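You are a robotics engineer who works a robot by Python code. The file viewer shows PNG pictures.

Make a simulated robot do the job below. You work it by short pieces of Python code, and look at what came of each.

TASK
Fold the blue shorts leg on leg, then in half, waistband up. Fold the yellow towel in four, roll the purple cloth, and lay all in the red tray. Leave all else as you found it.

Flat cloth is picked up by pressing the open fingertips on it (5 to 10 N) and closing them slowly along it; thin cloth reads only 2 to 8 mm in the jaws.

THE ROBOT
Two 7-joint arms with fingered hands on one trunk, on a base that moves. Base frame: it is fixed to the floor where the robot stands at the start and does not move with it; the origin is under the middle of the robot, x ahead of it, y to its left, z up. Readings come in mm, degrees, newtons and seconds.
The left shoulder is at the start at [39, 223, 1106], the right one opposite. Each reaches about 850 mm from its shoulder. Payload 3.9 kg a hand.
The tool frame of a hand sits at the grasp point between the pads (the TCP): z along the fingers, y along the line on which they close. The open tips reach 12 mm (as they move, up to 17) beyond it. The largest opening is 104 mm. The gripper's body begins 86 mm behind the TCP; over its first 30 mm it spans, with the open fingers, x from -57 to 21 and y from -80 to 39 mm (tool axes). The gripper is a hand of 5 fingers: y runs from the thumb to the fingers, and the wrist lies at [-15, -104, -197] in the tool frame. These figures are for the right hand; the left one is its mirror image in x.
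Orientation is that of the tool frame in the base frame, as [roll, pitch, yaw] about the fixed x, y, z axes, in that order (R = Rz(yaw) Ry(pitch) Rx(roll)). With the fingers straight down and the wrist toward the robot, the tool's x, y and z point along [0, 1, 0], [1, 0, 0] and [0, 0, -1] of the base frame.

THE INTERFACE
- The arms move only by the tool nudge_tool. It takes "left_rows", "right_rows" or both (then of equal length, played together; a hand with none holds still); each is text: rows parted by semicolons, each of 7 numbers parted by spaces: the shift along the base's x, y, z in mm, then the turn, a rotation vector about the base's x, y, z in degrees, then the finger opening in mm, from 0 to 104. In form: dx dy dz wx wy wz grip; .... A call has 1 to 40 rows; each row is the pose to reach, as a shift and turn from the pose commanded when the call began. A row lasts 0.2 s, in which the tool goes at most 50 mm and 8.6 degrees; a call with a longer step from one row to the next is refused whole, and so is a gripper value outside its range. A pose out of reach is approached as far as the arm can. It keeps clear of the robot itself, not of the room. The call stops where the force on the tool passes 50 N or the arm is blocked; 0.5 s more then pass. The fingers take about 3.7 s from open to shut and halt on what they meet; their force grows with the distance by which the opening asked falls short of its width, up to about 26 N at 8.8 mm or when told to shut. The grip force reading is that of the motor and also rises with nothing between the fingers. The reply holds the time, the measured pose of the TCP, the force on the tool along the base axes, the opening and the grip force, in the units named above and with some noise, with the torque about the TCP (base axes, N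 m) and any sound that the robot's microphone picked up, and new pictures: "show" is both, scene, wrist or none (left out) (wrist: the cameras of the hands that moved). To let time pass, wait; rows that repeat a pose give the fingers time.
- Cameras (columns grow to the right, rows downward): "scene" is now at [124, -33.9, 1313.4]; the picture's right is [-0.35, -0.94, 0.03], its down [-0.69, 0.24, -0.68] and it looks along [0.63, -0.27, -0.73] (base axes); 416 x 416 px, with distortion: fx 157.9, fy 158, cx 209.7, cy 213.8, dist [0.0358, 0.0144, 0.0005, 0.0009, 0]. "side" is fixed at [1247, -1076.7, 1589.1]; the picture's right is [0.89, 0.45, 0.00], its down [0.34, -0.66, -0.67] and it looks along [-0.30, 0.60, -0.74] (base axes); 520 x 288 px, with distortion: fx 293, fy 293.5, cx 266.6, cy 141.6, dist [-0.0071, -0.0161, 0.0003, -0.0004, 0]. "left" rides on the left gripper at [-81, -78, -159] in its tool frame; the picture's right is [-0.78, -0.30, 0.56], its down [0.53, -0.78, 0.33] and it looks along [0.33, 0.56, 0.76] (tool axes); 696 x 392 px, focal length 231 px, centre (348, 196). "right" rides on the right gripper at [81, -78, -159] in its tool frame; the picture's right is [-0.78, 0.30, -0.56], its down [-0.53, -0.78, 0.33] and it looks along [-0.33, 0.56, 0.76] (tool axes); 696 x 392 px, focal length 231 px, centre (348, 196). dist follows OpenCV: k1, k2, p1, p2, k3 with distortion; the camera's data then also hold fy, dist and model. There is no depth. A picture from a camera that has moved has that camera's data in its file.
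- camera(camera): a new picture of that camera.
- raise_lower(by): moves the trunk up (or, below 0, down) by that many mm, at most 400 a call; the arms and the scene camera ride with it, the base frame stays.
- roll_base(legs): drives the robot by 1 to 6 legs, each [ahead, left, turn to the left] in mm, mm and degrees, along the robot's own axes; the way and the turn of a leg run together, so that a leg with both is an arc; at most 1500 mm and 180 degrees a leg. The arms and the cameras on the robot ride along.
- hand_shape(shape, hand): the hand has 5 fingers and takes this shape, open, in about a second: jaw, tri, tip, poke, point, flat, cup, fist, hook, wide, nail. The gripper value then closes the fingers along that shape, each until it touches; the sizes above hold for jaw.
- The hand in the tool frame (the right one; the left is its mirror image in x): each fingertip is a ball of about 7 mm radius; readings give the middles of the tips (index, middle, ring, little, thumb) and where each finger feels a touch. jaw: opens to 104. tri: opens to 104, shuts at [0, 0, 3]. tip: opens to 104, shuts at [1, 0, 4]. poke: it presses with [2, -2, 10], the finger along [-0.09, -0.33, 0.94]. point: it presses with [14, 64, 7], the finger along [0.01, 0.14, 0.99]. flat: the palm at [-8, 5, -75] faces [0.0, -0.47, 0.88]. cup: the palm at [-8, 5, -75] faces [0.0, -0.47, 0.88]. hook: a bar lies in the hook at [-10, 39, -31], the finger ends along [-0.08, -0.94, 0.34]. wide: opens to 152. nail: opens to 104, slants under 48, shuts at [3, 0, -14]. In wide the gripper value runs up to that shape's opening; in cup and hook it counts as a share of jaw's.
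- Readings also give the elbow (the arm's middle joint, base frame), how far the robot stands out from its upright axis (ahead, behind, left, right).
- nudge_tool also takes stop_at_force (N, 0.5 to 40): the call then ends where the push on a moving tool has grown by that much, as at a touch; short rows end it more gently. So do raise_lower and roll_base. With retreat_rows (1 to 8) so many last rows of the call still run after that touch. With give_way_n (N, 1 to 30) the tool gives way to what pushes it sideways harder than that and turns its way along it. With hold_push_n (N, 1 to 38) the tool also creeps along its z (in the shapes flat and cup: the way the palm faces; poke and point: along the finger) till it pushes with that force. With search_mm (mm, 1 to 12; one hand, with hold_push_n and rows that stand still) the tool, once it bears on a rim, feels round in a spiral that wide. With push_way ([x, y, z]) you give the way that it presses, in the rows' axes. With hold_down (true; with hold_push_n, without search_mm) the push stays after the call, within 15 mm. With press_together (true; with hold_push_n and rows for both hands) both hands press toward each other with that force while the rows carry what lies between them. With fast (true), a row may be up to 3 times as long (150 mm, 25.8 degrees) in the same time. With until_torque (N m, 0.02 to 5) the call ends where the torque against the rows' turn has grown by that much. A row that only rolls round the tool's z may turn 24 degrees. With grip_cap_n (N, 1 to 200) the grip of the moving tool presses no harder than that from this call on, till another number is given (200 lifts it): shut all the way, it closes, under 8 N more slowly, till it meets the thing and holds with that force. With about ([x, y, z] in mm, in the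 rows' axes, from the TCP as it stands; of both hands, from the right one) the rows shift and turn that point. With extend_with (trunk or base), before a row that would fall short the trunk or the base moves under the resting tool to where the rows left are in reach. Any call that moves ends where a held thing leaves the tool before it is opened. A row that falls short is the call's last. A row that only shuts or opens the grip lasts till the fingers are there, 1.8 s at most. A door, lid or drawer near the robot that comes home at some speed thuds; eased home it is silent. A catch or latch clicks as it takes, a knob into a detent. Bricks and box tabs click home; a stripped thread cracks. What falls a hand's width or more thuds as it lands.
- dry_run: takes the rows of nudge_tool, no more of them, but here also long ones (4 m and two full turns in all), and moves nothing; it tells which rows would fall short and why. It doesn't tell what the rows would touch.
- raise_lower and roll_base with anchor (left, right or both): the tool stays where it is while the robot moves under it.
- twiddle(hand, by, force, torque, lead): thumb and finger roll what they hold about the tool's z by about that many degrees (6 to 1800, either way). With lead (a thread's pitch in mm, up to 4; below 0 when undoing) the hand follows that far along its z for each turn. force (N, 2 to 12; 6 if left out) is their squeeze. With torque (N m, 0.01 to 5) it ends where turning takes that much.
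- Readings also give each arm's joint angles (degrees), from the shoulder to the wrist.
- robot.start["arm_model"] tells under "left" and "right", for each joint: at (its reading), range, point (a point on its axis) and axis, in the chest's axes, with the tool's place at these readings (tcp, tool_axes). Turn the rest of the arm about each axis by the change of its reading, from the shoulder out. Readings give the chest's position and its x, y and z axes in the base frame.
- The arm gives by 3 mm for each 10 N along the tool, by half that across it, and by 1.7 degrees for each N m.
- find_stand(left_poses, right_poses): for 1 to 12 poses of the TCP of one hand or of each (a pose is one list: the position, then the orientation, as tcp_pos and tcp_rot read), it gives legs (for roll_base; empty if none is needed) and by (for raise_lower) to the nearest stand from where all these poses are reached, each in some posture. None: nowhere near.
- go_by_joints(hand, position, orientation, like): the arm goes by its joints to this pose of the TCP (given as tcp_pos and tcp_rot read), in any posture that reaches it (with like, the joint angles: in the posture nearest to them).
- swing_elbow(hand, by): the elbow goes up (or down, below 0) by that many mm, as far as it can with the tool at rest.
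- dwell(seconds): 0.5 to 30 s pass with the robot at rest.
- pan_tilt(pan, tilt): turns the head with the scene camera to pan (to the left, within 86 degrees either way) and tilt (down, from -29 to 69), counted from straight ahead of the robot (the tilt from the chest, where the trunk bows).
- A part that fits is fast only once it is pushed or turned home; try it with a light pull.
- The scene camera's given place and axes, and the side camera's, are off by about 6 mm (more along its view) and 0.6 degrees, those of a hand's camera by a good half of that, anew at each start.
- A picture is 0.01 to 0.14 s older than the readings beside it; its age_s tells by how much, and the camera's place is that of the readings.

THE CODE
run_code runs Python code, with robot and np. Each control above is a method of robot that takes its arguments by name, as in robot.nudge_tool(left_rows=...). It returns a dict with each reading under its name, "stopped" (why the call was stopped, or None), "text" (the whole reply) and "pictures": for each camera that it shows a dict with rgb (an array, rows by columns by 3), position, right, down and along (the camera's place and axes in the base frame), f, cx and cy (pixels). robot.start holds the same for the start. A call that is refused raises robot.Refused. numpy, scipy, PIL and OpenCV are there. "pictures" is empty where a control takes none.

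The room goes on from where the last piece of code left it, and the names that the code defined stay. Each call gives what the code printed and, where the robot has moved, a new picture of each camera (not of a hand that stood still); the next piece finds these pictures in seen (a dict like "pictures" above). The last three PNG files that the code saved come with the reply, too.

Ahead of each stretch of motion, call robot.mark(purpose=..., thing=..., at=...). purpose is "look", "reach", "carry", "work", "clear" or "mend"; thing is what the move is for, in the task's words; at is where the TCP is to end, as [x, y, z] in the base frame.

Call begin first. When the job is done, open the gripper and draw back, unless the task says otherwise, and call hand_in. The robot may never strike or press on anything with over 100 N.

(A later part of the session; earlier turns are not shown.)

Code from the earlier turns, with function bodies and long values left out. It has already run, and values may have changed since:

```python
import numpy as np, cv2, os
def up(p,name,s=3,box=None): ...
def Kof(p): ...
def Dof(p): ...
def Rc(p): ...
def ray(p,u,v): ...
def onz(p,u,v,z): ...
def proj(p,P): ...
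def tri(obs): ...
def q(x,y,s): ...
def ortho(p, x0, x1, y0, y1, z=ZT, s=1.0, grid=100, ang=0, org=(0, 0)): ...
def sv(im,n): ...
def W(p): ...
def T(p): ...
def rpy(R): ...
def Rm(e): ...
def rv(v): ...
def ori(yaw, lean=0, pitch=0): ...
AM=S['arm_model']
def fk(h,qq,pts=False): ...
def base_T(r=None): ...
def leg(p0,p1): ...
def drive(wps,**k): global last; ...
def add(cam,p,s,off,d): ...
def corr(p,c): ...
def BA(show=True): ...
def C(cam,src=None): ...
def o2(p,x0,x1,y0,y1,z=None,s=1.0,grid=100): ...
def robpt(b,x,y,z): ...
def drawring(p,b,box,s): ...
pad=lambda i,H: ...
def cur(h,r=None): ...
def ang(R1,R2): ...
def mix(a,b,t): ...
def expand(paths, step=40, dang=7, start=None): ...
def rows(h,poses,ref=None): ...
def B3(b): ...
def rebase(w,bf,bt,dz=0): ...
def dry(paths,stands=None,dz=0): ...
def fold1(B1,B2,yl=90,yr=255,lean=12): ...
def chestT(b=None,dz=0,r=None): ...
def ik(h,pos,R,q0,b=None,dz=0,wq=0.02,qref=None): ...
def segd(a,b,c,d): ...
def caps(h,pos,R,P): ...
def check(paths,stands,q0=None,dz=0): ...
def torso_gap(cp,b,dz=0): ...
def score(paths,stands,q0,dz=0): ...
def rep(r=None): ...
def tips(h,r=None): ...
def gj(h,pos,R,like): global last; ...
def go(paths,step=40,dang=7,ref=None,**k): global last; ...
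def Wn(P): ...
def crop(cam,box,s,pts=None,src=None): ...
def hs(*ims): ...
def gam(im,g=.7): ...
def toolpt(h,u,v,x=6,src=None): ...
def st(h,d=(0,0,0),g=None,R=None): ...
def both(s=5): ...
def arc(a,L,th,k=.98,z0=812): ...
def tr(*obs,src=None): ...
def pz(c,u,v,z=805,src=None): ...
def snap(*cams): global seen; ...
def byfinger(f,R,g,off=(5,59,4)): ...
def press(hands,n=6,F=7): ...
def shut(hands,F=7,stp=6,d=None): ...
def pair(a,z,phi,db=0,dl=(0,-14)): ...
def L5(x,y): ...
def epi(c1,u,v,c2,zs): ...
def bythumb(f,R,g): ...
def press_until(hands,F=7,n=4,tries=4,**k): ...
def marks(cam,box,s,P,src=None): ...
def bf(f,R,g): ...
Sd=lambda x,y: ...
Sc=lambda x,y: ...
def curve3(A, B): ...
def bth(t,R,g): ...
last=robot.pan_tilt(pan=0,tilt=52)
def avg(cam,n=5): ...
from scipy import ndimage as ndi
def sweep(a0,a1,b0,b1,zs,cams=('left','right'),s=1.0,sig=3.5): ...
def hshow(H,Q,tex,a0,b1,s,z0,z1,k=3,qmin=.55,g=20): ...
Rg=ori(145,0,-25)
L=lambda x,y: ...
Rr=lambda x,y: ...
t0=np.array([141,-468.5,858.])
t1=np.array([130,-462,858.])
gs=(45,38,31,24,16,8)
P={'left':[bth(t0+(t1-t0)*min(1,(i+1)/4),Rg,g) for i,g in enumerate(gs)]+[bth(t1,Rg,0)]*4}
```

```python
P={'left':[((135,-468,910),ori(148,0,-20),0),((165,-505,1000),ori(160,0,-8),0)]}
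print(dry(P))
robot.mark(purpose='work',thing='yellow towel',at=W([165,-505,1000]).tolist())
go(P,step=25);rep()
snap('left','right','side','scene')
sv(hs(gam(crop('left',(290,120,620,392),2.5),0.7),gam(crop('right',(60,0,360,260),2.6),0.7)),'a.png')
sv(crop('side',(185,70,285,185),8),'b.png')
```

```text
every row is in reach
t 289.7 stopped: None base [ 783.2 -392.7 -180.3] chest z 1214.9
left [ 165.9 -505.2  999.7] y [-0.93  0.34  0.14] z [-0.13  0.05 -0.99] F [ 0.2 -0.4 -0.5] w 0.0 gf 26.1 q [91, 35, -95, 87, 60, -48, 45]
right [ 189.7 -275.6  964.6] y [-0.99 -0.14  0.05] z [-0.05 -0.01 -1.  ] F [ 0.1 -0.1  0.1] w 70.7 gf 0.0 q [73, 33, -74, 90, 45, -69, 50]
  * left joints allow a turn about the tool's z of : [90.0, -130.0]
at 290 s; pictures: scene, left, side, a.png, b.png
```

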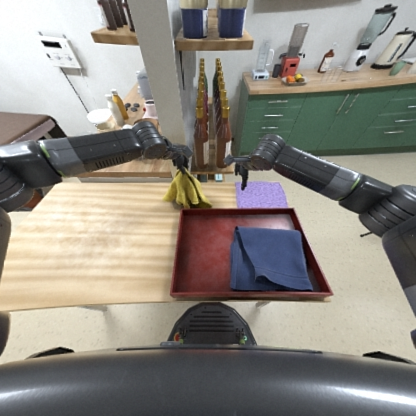

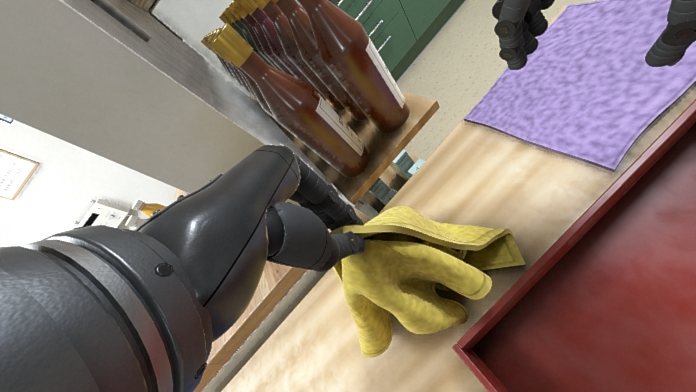

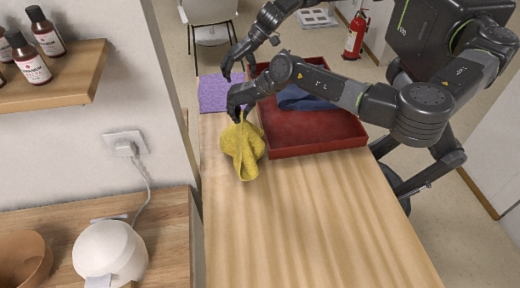

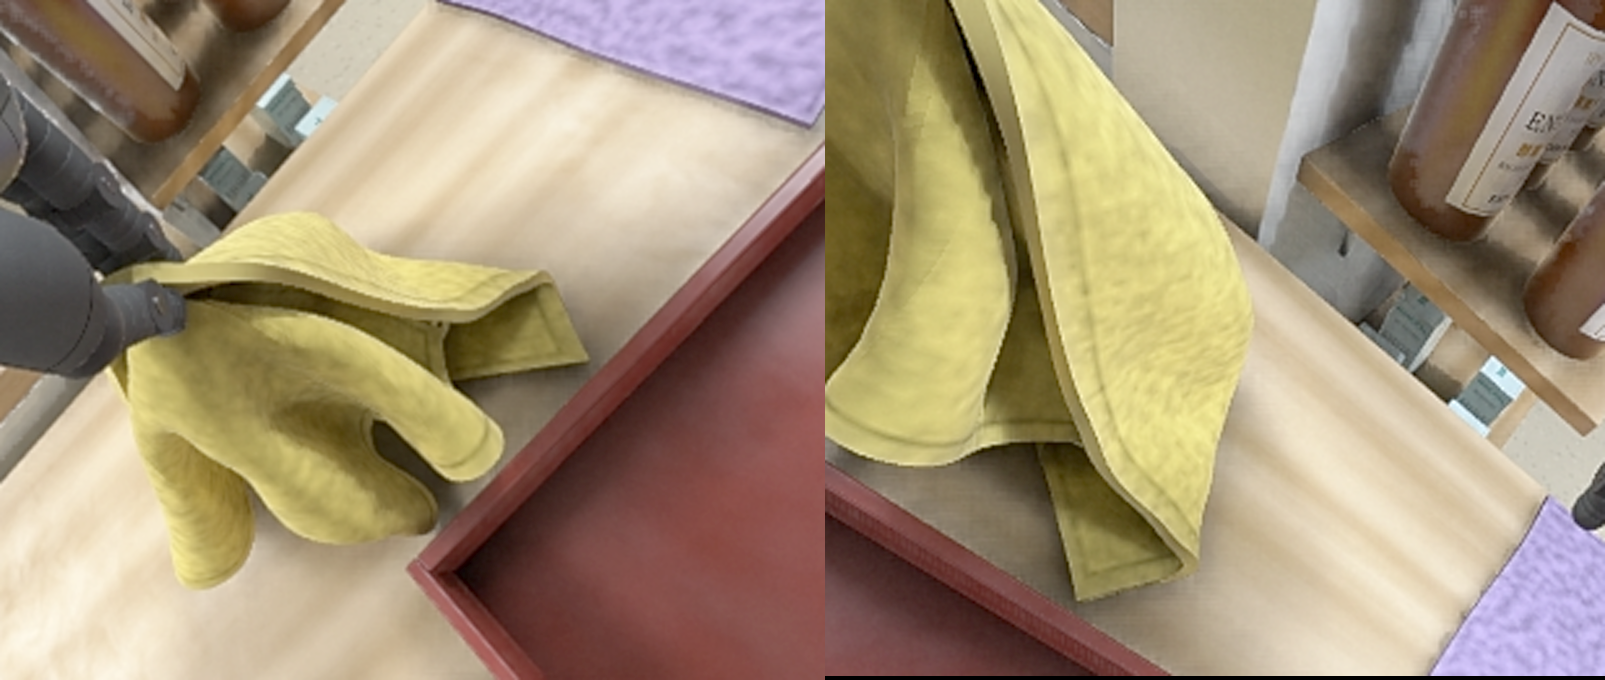

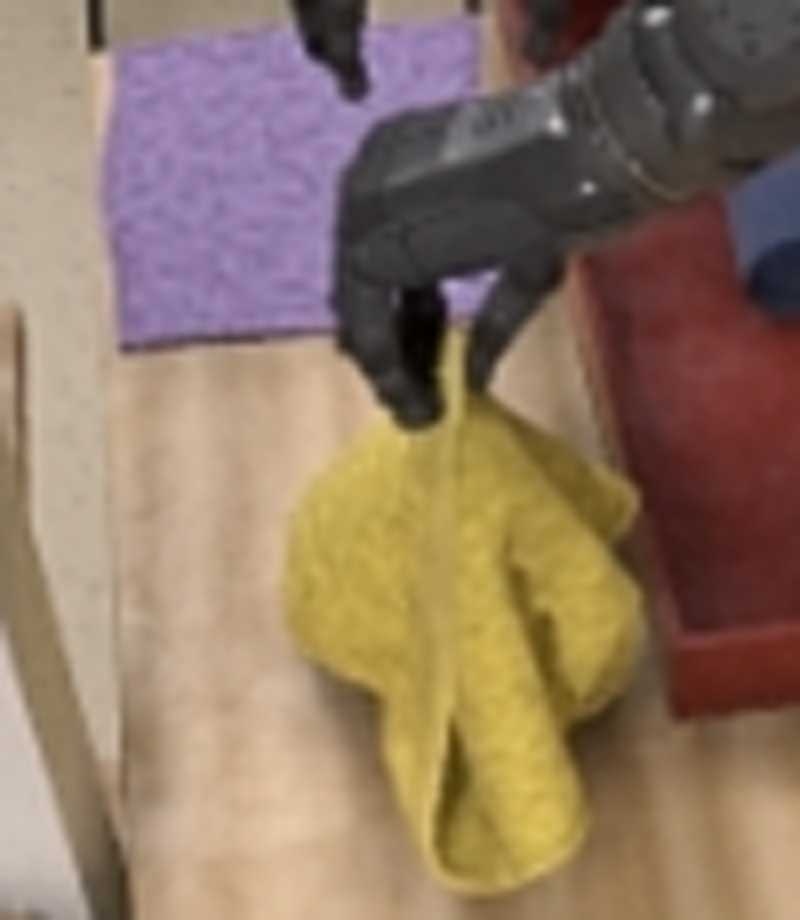

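```python
avg('left',3);avg('right',3)
sv(gam(crop('left',(320,190,540,370),6),0.7),'a.png')
sv(gam(crop('right',(0,0,260,250),4),0.7),'b.png')
sv(crop('scene',(150,140,230,220),10),'c.png')
pl=cur('left')[0]
for k,v in dict(B=(('left',525,264),('right',157.5,230.5)),fold=(('left',507,228.5),('right',202.5,217)),lobe=(('left',488,292),('right',100,178))).items():
    x=tr(*v);print(k,x,np.linalg.norm(x[0]-pl).round())
```

```text
B (array([ 231.3, -410.7,  802.4]), [0.1, 0.1]) 228.0
fold (array([ 194. , -387.8,  809.4]), [0.9, 0.9]) 225.0
lobe (array([ 232.1, -464.4,  851.9]), [2.2, 2.2]) 167.0
at 291 s; pictures: a.png, b.png, c.png
```

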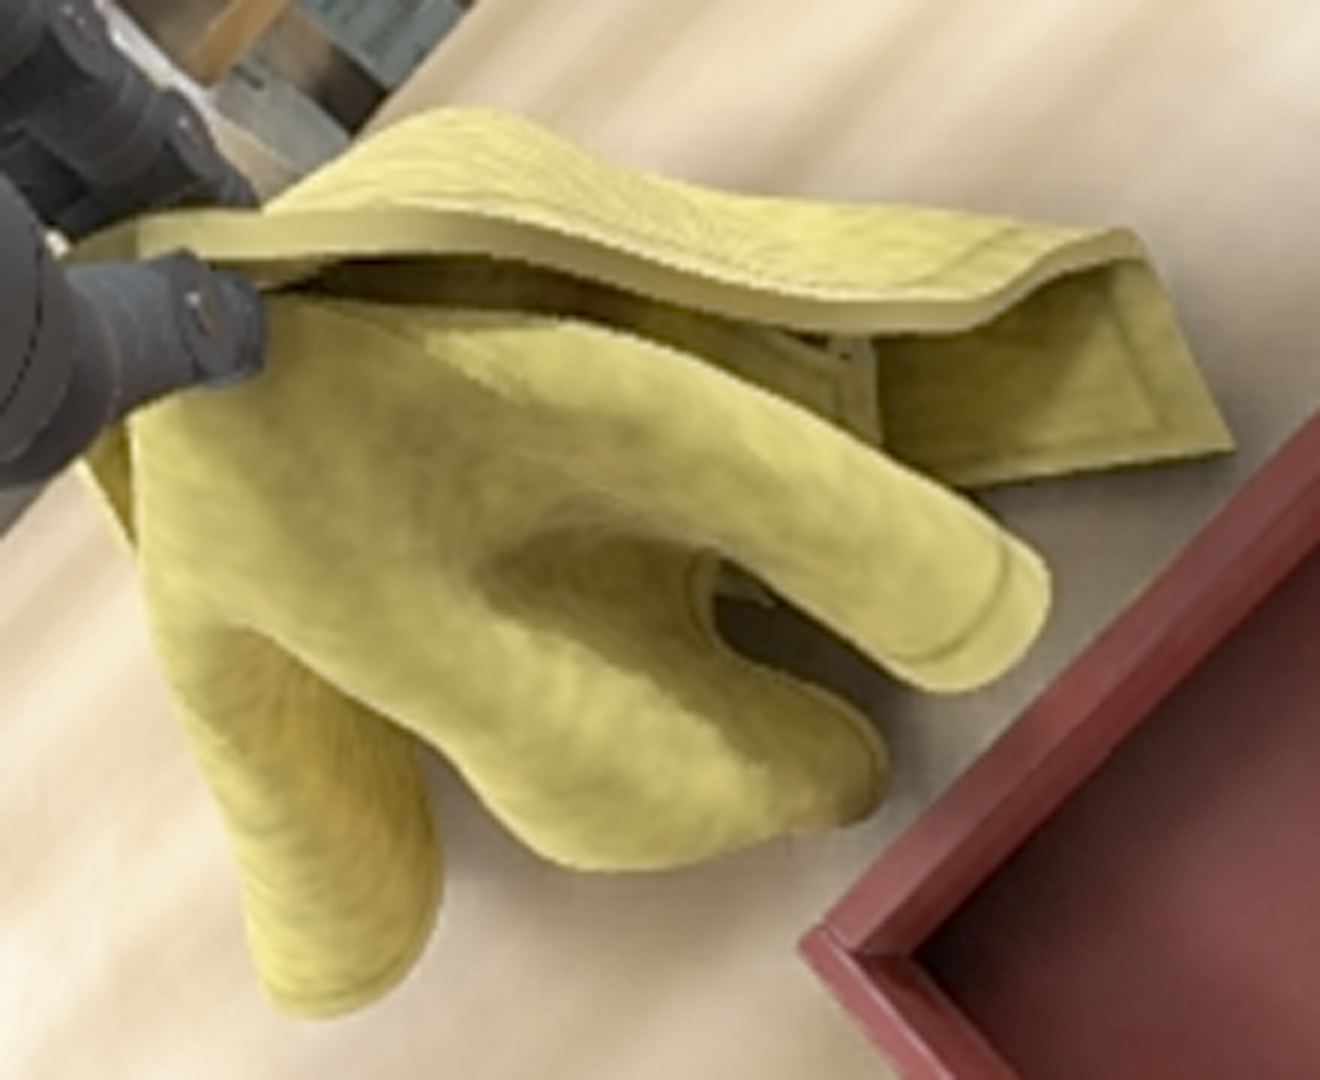

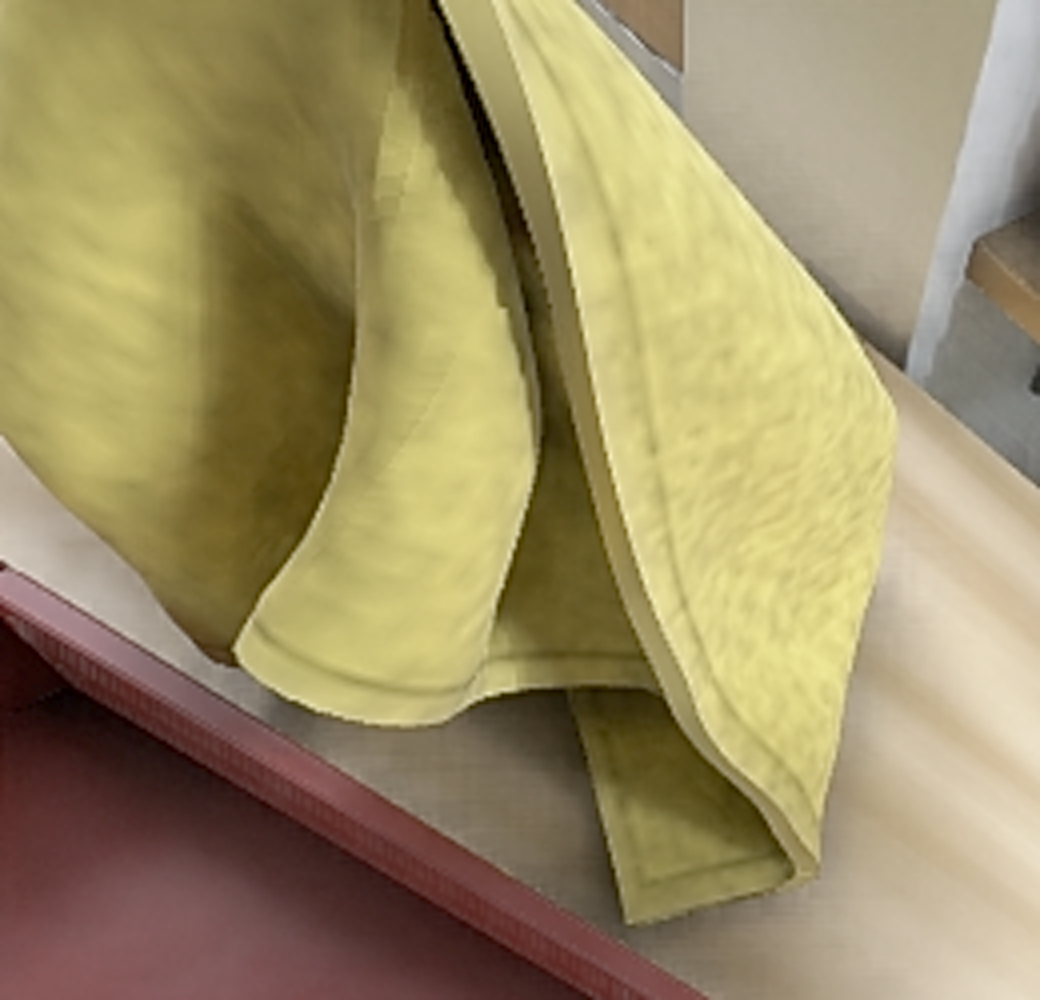

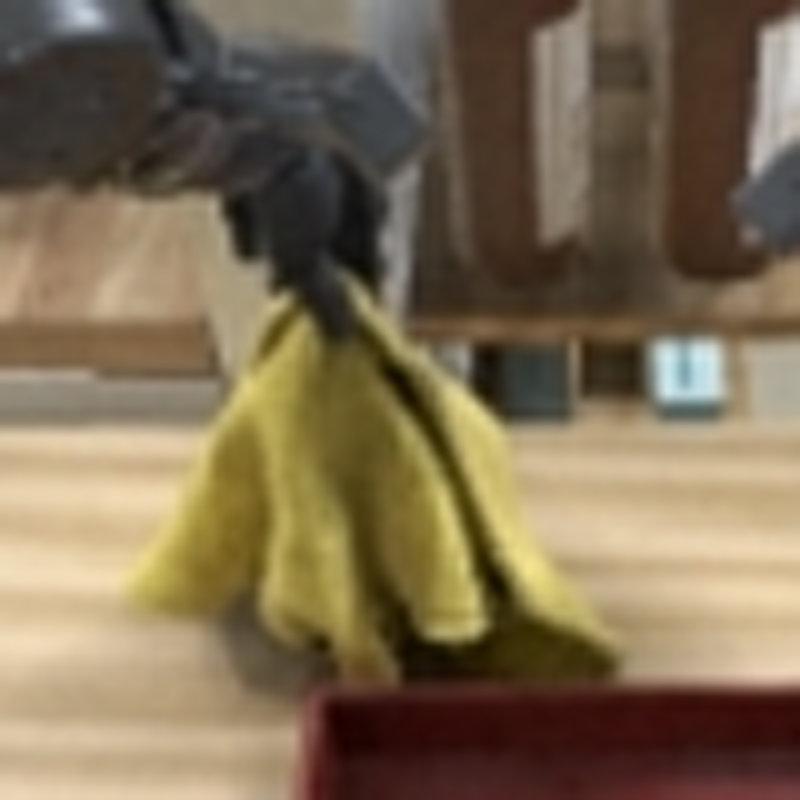

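```python
P={'left':[((175,-515,1080),ori(165,0,-6),0),((215,-500,1170),ori(168,0,-6),0)],'right':[((205,-262,975),ori(192,0,-5),64),((240,-240,990),ori(196,0,-8),60)]}
print(dry(P))
robot.mark(purpose='carry',thing='yellow towel',at=W([230,-950,1170]).tolist())
go(P,step=30)
drive([[800,-845,180]]);rep()
robot.dwell(seconds=0.5)
snap('left','right','side','scene')
sv(crop('side',(180,70,380,270),5),'a.png')
sv(crop('scene',(110,80,270,240),6),'b.png')
```

```text
every row is in reach
[[-18.0, 452.2, 0.3]] None [ 799.8 -855.3 -180.1]
t 296.7 stopped: None base [ 799.8 -855.3 -180.1] chest z 1214.6
left [ 231.9 -959.6 1170.1] y [-0.97  0.2   0.11] z [-0.1   0.02 -0.99] F [-0.1 -0.4 -0.6] w 0.0 gf 25.6 q [108, 35, -89, 94, 72, -72, 51]
right [ 257.1 -700.1  990.9] y [-0.95 -0.27  0.14] z [-0.13 -0.03 -0.99] F [0.3 0.3 0.1] w 61.0 gf 0.1 q [71, 46, -72, 108, 46, -65, 48]
at 297 s; pictures: scene, right, left, side, a.png, b.png
```

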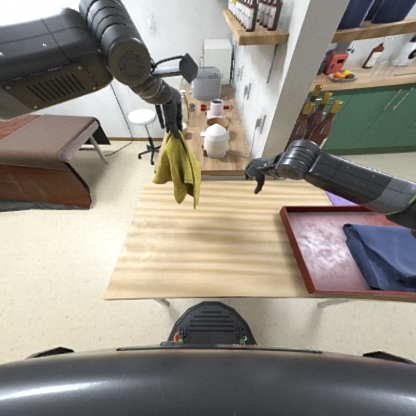

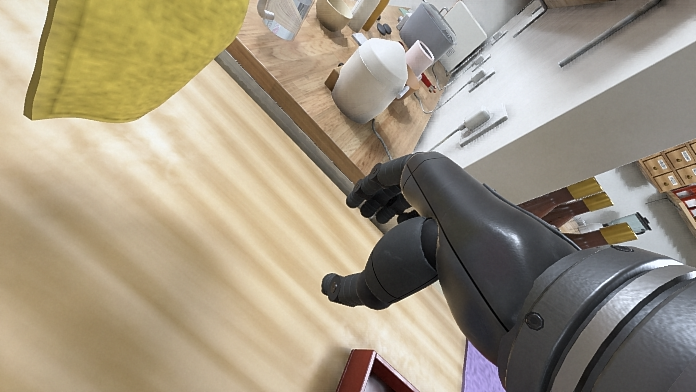

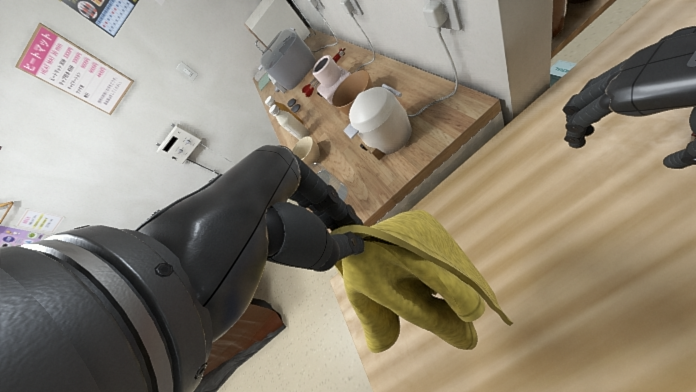

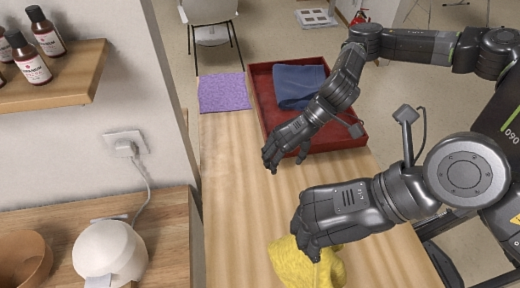

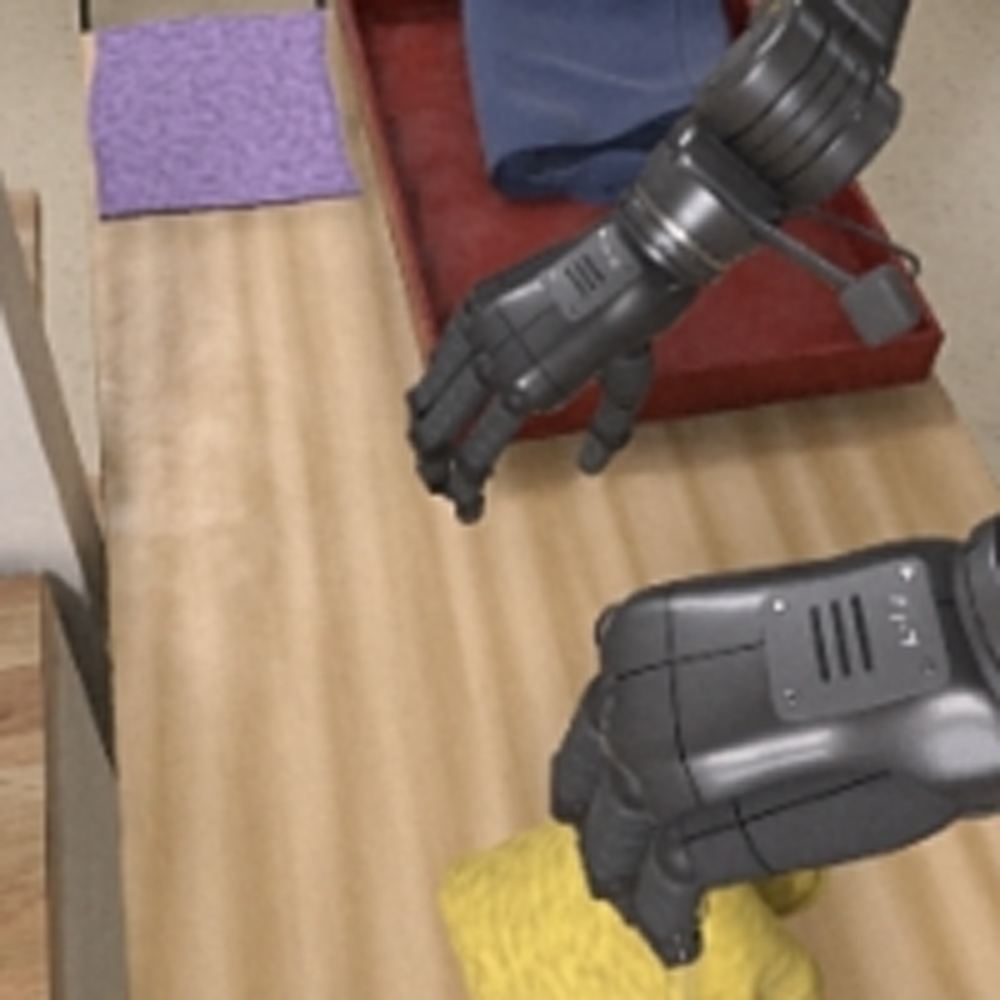

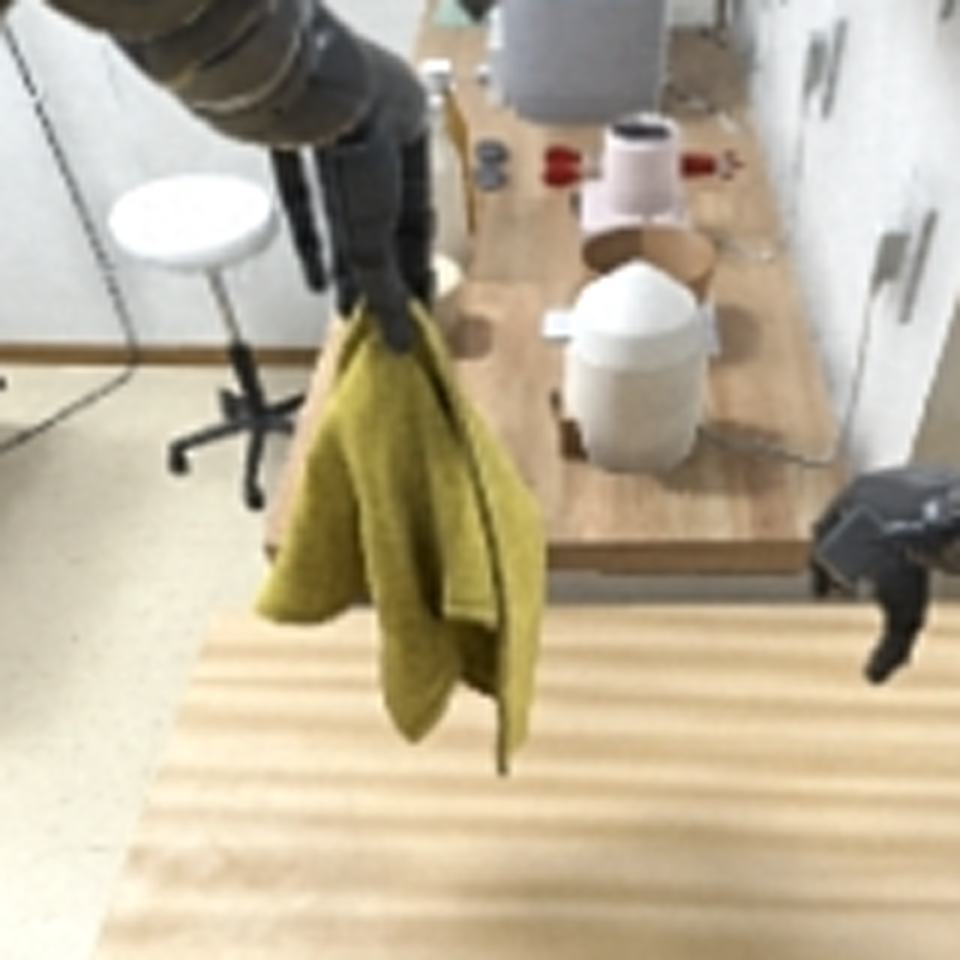

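```python
avg('left',2);avg('right',2);avg('scene',3)
sv(hs(gam(crop('left',(400,220,540,370),5),0.7),gam(crop('right',(0,0,260,150),3),0.7)),'a.png')
pl=cur('left')[0]
x=tr(('left',512.5,324),('right',33,120.5),('scene',193.7,208.6));print('B',x,np.linalg.norm(x[0]-pl))
print('AB');curve3([('right',*p) for p in [(33,110),(38,80),(43,50),(50,15)]],[('left',*p) for p in [(512,324),(495,305),(480,288),(460,270),(430,252),(400,238)]])
print('BC');curve3([('right',*p) for p in [(60,118),(85,119),(110,122),(135,119)]],[('scene',*p) for p in [(194,208.6),(196,205),(198,200),(199.5,190),(200.5,175),(200.5,165)]])
```

```text
B (array([ 323.2, -921.9,  919.3]), [2.1, 2.5, 3.7]) 269.5703008162128
AB
(array([ 320.5, -921. ,  926.4]), [0.2, 0.2])
(array([ 311.9, -919.9,  952. ]), [0.5, 0.5])
(array([ 305.4, -919. ,  974.5]), [0.4, 0.4])
(array([ 298.5, -917.9,  997.2]), [0.2, 0.2])
BC
(array([ 307.6, -923.3,  909.7]), [0.1, 0.1])
(array([ 294.5, -920.9,  904.5]), [0.2, 0.2])
(array([ 278.5, -919.5,  894.6]), [0.1, 0.1])
(array([ 260.9, -915.1,  895.3]), [0.3, 0.3])
at 301 s; pictures: a.png
```

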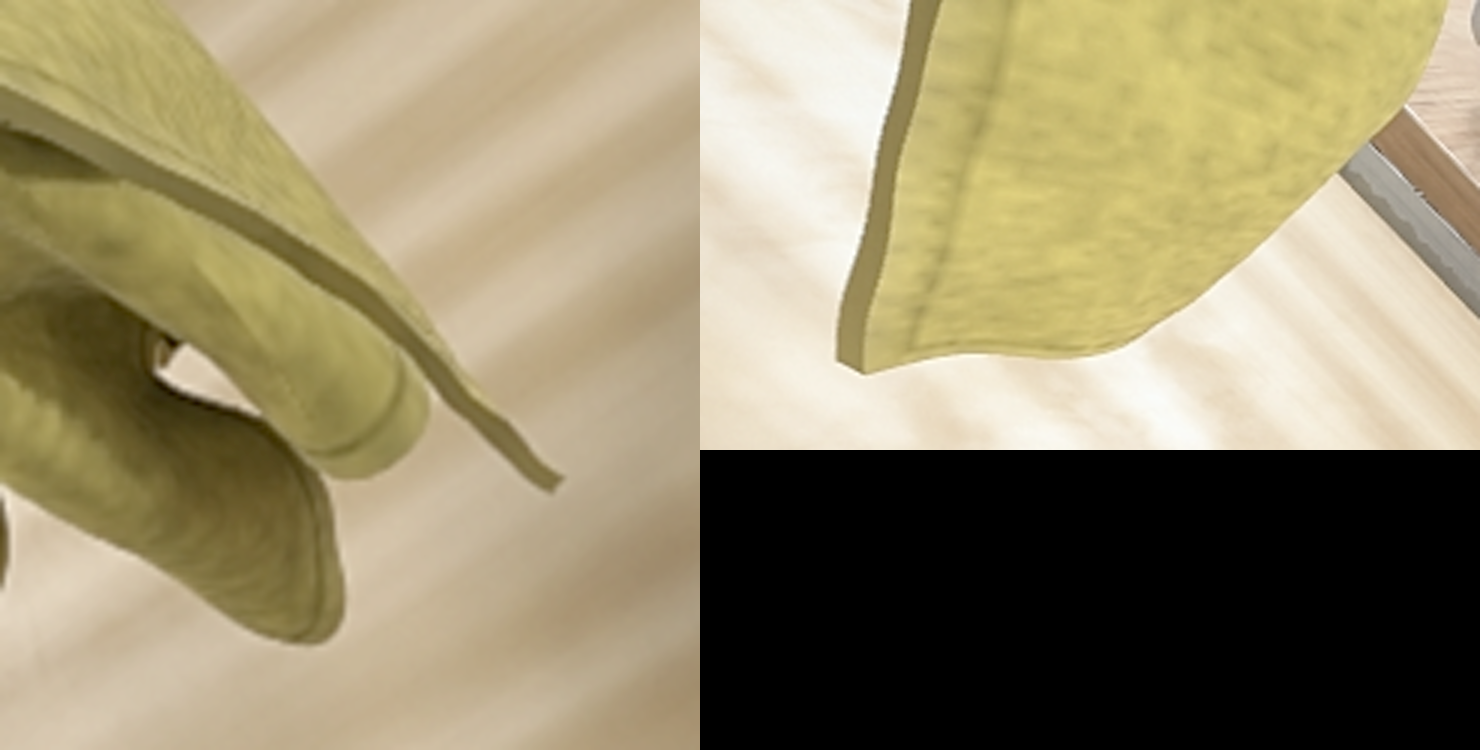

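```python
print('lobe D',tr(('left',464,348),('scene',178.7,203.7)),'lobe1',tr(('left',470,315),('scene',188.5,183)))
def hsk(h,az,dn=0,roll=0):
    # tool z at azimuth az, dn degrees below horizontal; index up
    z=np.array([np.cos(np.radians(az))*np.cos(np.radians(dn)),np.sin(np.radians(az))*np.cos(np.radians(dn)),-np.sin(np.radians(dn))])
    s=-90 if h=='right' else 90
    y=np.array([np.cos(np.radians(az+s)),np.sin(np.radians(az+s)),0]);return np.stack([np.cross(y,z),y,z],1)@rv([0,0,roll])
def rotz(d): return rv([0,0,d])
pl,Rl=cur('left');G0=np.array([293,-920,933.])-pl
b0=base_T();q0={h:last[h+'_joint angles'] for h in('left','right')}
for phi in (20,35,50):
  for dn in (0,15):
    pl2=np.array([230,-900,1220.]);G=pl2+rotz(phi)@G0;Rr2=hsk('right',178+phi,dn)
    P={'left':[(pl2,rotz(phi)@Rl,0)]*2,'right':[(G-Rr2[:,2]*70,Rr2,50),(G,Rr2,50)]}
    print(phi,dn,G.round(),score(P,[b0]*2,q0));check({h:P[h][1:] for h in P},[b0],q0)
print(AM['right']['range'])
```

```text
lobe D (array([ 320.1, -982.3,  949.1]), [2.8, 2.8]) lobe1 (array([ 308. , -936.5, 1041.9]), [3.8, 3.8])
20 0 [ 274. -842.  983.] {'err': 0, 'gap': 203, 'torso': 46, 'marg': 3}
0  l e0 q[115, 18, -90, 82, 71, -87, 72] elb[493, -1160, 1345] r e0 q[28, 7, -64, 95, -61, -85, 169] elb[624, -609, 928] gap 203
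20 15 [ 274. -842.  983.] {'err': 0, 'gap': 173, 'torso': 68, 'marg': 8}
0  l e0 q[115, 18, -90, 82, 71, -87, 72] elb[493, -1160, 1345] r e0 q[41, 10, -72, 101, -38, -100, 160] elb[568, -592, 969] gap 173
35 0 [ 257. -832.  983.] {'err': 0, 'gap': 203, 'torso': 67, 'marg': 3}
0  l e0 q[116, 12, -92, 77, 70, -96, 84] elb[489, -1128, 1353] r e0 q[27, 17, -59, 101, -54, -66, 169] elb[633, -554, 932] gap 203
35 15 [ 257. -832.  983.] {'err': 0, 'gap': 173, 'torso': 79, 'marg': 19}
0  l e0 q[116, 12, -92, 77, 70, -96, 84] elb[489, -1128, 1353] r e0 q[34, 18, -61, 107, -35, -77, 151] elb[603, -546, 953] gap 173
50 0 [ 239. -828.  983.] {'err': 0, 'gap': 203, 'torso': -45, 'marg': 5}
0  l e0 q[117, 6, -94, 69, 71, -104, 93] elb[487, -1093, 1355] r e0 q[4, -18, -5, 101, 13, -18, 59] elb[745, -736, 906] gap 203
50 15 [ 239. -828.  983.] {'err': 0, 'gap': 173, 'torso': 20, 'marg': 11}
0  l e0 q[117, 6, -94, 69, 71, -104, 93] elb[487, -1093, 1355] r e0 q[14, 3, -25, 107, -18, -43, 105] elb[692, -623, 899] gap 173
[[-66.0, 170.0], [-23.0, 147.0], [-147.0, 147.0], [2.0, 144.0], [-164.0, 164.0], [-115.0, 115.0], [-172.0, 172.0]]
at 301 s; pictures: none, as the robot has not moved
```

```python
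phi=35
pl2=np.array([230,-900,1225.]);G=pl2+rotz(phi)@G0;Rr2=hsk('right',178+phi,25)
P={'left':[((232,-930,1200),rotz(phi/2)@Rl,0),(pl2,rotz(phi)@Rl,0)],'right':[((300,-720,1020),mix((np.zeros(3),cur('right')[1],0),(np.zeros(3),Rr2,0),.5)[1],56),(G-Rr2[:,2]*95,Rr2,52)]}
ex=expand(P,40,12);check(ex,[b0]*len(ex['left']),q0);print(G.round(),P['right'][1][0].round(),dry(P))
```

```text
0  l e0 q[109, 32, -89, 93, 71, -75, 57] elb[510, -1236, 1306] r e0 q[67, 49, -69, 113, 40, -64, 61] elb[569, -397, 1128] gap 185
1  l e0 q[111, 30, -90, 92, 70, -78, 61] elb[506, -1223, 1314] r e0 q[62, 50, -66, 118, 33, -65, 75] elb[582, -390, 1115] gap 180
2  l e0 q[112, 27, -90, 90, 70, -81, 66] elb[502, -1209, 1322] r e0 q[57, 51, -63, 123, 25, -68, 88] elb[593, -388, 1100] gap 179
3  l e0 q[113, 24, -90, 88, 69, -84, 70] elb[499, -1194, 1330] r e0 q[52, 50, -60, 128, 17, -71, 101] elb[602, -390, 1083] gap 182
4  l e0 q[114, 21, -91, 86, 69, -87, 74] elb[495, -1179, 1337] r e0 q[47, 46, -59, 130, 7, -78, 112] elb[601, -408, 1056] gap 187
5  l e0 q[115, 18, -91, 83, 70, -90, 77] elb[493, -1162, 1343] r e0 q[43, 40, -59, 131, -2, -84, 122] elb[599, -433, 1027] gap 196
6  l e0 q[116, 15, -92, 80, 70, -93, 80] elb[491, -1145, 1349] r e0 q[39, 33, -59, 132, -12, -91, 131] elb[599, -465, 999] gap 195
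7  l e0 q[117, 12, -92, 76, 70, -96, 83] elb[490, -1127, 1354] r e0 q[36, 26, -61, 130, -22, -97, 138] elb[600, -502, 974] gap 198
[ 257. -832.  988.] [ 330. -786. 1028.] every row is in reach
at 302 s; pictures: scene, side
```

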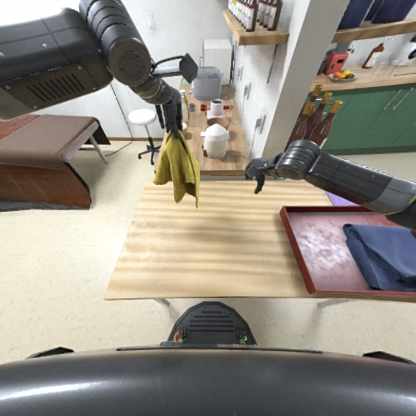

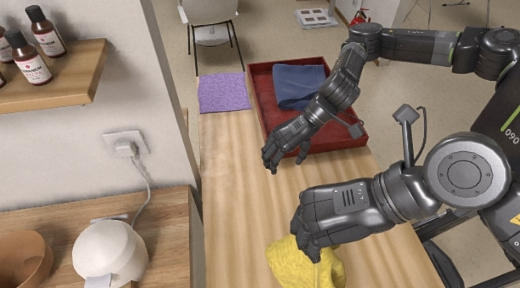

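```python
robot.mark(purpose='reach',thing='yellow towel',at=W(G).tolist())
go(P,step=30,dang=7);rep();print([ (k,T(v).round()) for k,v in last.items() if 'elbow' in k])
avg('left',2);avg('right',2);avg('scene',2)
sv(hs(gam(crop('left',(400,220,560,380),4),0.7),gam(crop('right',(100,60,420,330),2.4),0.7)),'a.png')
sv(crop('scene',(150,90,290,230),6),'b.png')
```

```text
t 306.1 stopped: None base [ 799.9 -855.6 -180.1] chest z 1215.0
left [ 230.5 -902.4 1224.9] y [-0.91 -0.4   0.11] z [-0.1  -0.04 -0.99] F [ 0.1 -1.1 -0.5] w 0.0 gf 26.0 q [116, 13, -91, 77, 69, -97, 83]
right [ 330.5 -787.2 1028.5] y [-0.55  0.84  0.  ] z [-0.76 -0.49 -0.42] F [0.7 0.6 0. ] w 52.2 gf 0.1 q [37, 26, -62, 130, -22, -98, 139]
  * left joints allow a turn about the tool's z of : [130.0, -60.0]
  * right joints allow a turn about the tool's z of : [50.0, -210.0]
[('left_elbow', array([  490., -1130.,  1351.])), ('right_elbow', array([ 598., -502.,  977.]))]
at 306 s; pictures: scene, right, left, side, a.png, b.png
```

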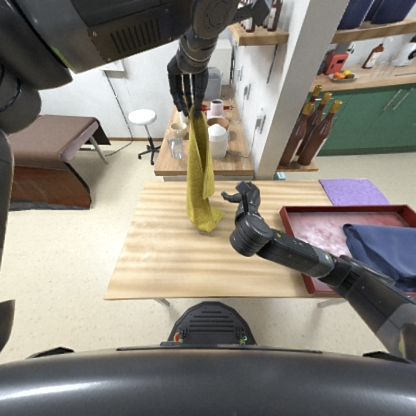

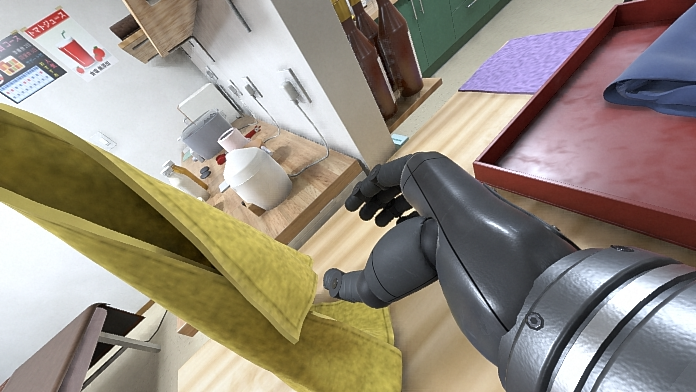

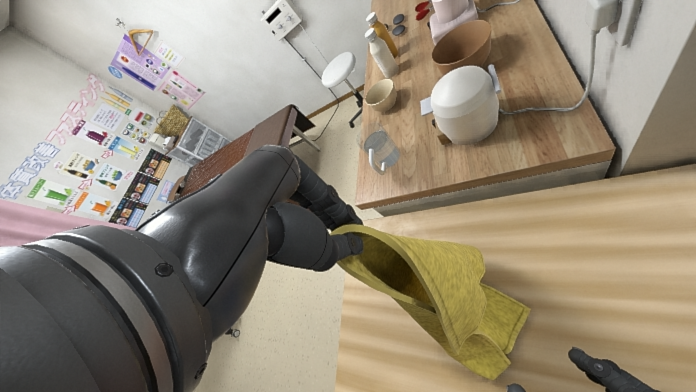

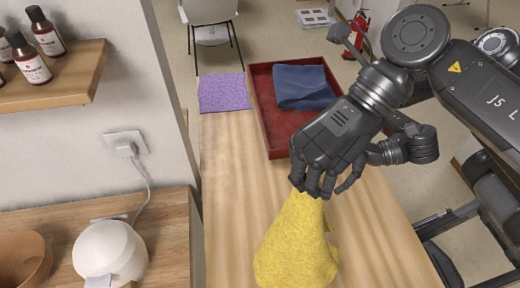

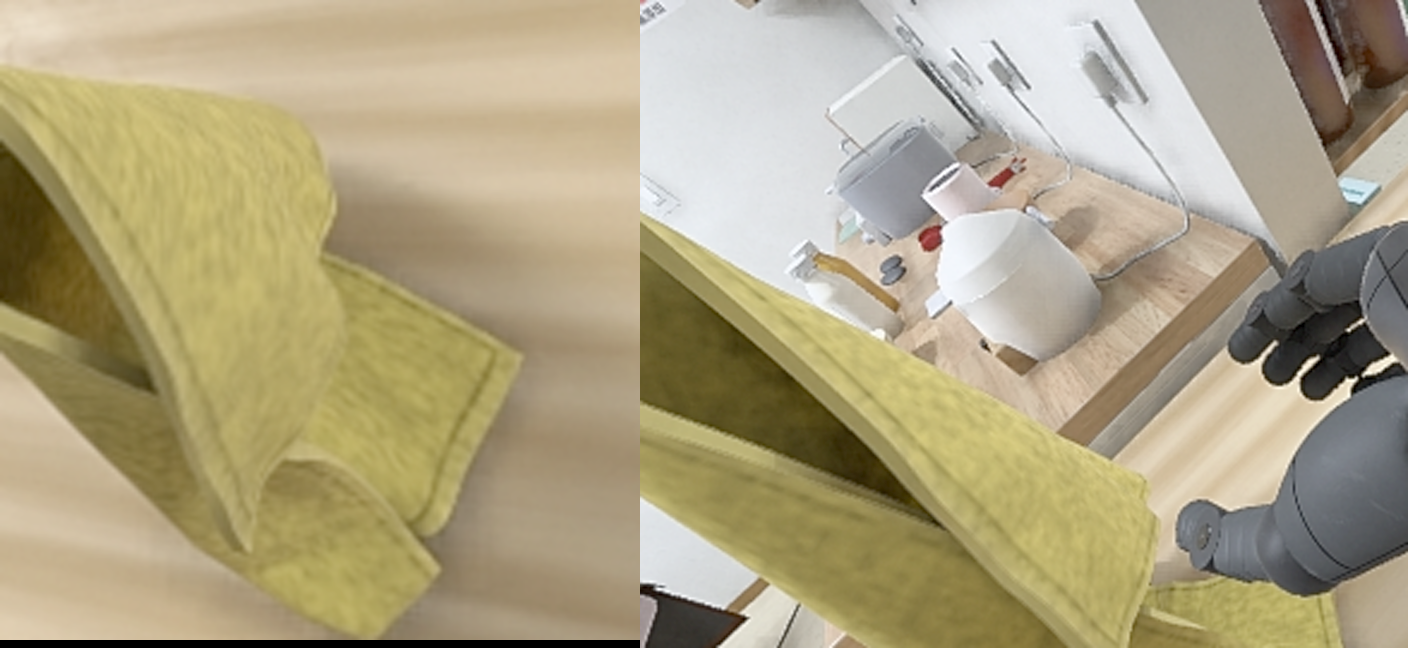

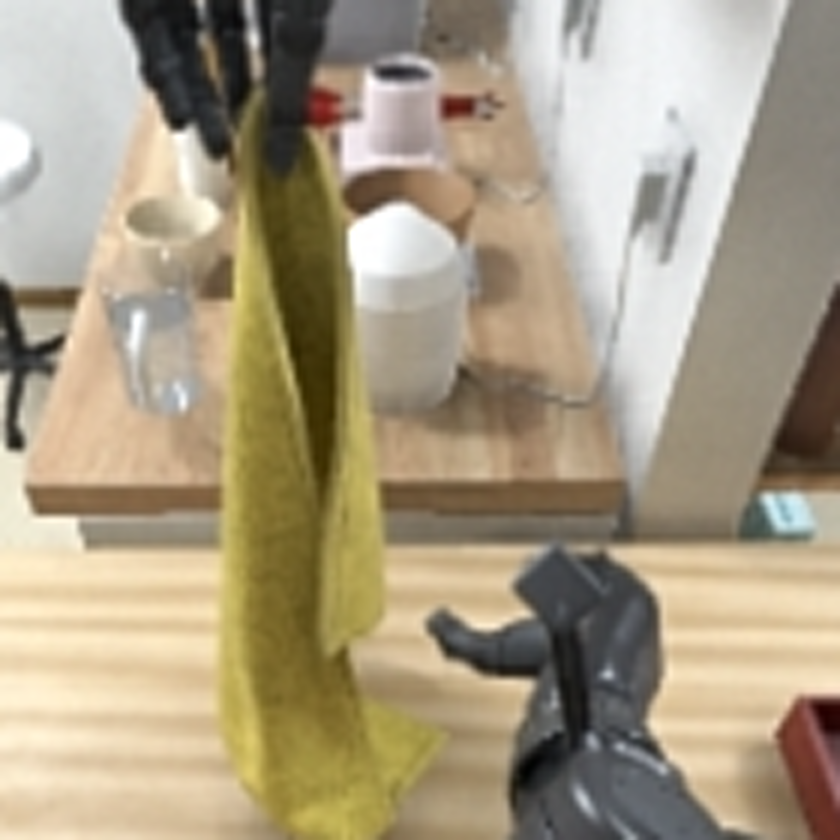

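```python
avg('left',2);avg('right',2)
sv(hs(gam(crop('left',(390,270,540,392),5),0.7),gam(crop('right',(170,220,420,392),3.5),0.7)),'a.png')
pl=cur('left')[0]
x=tr(('left',461.5,357.3),('right',296,343),('scene',204.3,199));print('B',x,np.linalg.norm(x[0]-pl))
print('AB');curve3([('right',*p) for p in [(280,330),(255,303),(225,276),(190,240),(150,205)]],[('left',*p) for p in [(461.5,357.3),(452,340),(443,320),(436,300),(425,275),(412,255),(395,240),(370,229)]])
print('BC');curve3([('right',*p) for p in [(300,325),(308,305),(315,280),(312,258)]],[('left',*p) for p in [(461.5,357.3),(465,342),(474,329),(483,310),(485,297),(481,283),(483,268),(478,252)]])
print('C/D',tr(('left',530,309),('right',387,307)),pz('left',510,363),pz('left',492,380),pz('left',508,353))
print('AD');curve3([('right',*p) for p in [(100,228),(150,248),(200,268)]],[('left',*p) for p in [(345,262),(370,280),(400,298),(438,316),(445,320)]])
```

```text
B (array([ 329.1, -881. ,  981.3]), [1.0, 3.2, 2.6]) 263.6590902447665
AB
(array([ 311.5, -889.1,  983.5]), [0.1, 0.1])
(array([ 308.9, -877.7, 1027.4]), [0.0, 0.0])
(array([ 286.5, -880.3, 1052.9]), [0.0, 0.0])
(array([ 257.5, -881. , 1084.9]), [0.0, 0.0])
(array([ 238.2, -880.4, 1121.5]), [0.1, 0.1])
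BC
(array([ 310.9, -877.4,  966. ]), [0.2, 0.2])
(array([ 293.3, -864.7,  956.9]), [0.4, 0.4])
(array([ 252.6, -849.4,  931.9]), [0.1, 0.1])
(array([ 199.6, -842.8,  913.1]), [3.7, 3.7])
C/D (array([ 248.8, -805.4,  734.4]), [8.7, 8.7]) [ 341.5 -842.3  805. ] [ 372.  -874.6  805. ] [ 326.9 -842.6  805. ]
AD
(array([ 270.9, -897.2, 1136.6]), [0.2, 0.2])
(array([ 276.1, -891.3, 1107.4]), [0.5, 0.5])
(array([ 279.9, -887.5, 1070.8]), [0.7, 0.7])
at 308 s; pictures: a.png
```

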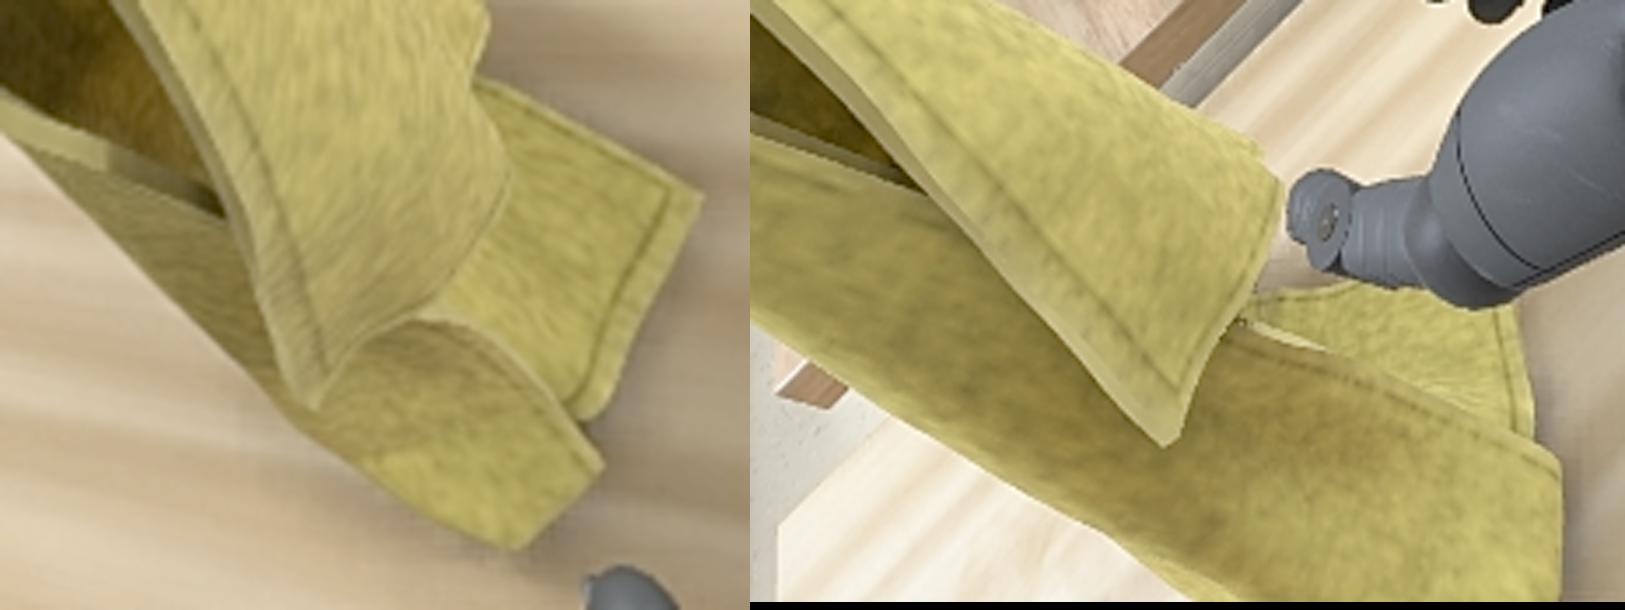

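```python
for i in range(4):
    snap('left');a=seen['left']['rgb'].astype(float)
    import time;time.sleep(0.5)
    r=robot.camera(camera='left');print(r['time_s'],np.abs(ndi.gaussian_filter((r['pictures']['left']['rgb']-a)[230:392,340:540].mean(2),2)).max())
avg('left',2);avg('right',2);avg('scene',2);avg('side',2)
sv(hs(gam(crop('left',(390,270,540,392),5),0.7),gam(crop('right',(170,220,420,392),3.5),0.7)),'a.png')
sv(hs(crop('scene',(170,140,240,245),8),crop('side',(240,190,360,288),7)),'b.png')
```

```text
Traceback (most recent call last):
  File "code123", line 5, in <module>
    r=robot.camera(camera='left');print(r['time_s'],np.abs(ndi.gaussian_filter((r['pictures']['left']['rgb']-a)[230:392,340:540].mean(2),2)).max())
                                        ~^^^^^^^^^^
KeyError: 'time_s'
at 308 s; pictures: none, as the robot has not moved
```

```python
snap('left');a=seen['left']['rgb'].astype(float)
time.sleep(0.4);snap('left');print(np.abs(ndi.gaussian_filter((seen['left']['rgb']-a)[230:392,340:540].mean(2),2)).max())
avg('left',2);avg('right',2);avg('scene',2);avg('side',2)
sv(hs(gam(crop('left',(390,270,540,392),5),0.7),gam(crop('right',(170,220,420,392),3.5),0.7)),'a.png')
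sv(hs(crop('scene',(170,140,240,245),8),crop('side',(240,190,360,288),7)),'b.png')
```

```text
9.334615853138263
at 308 s; pictures: a.png, b.png
```

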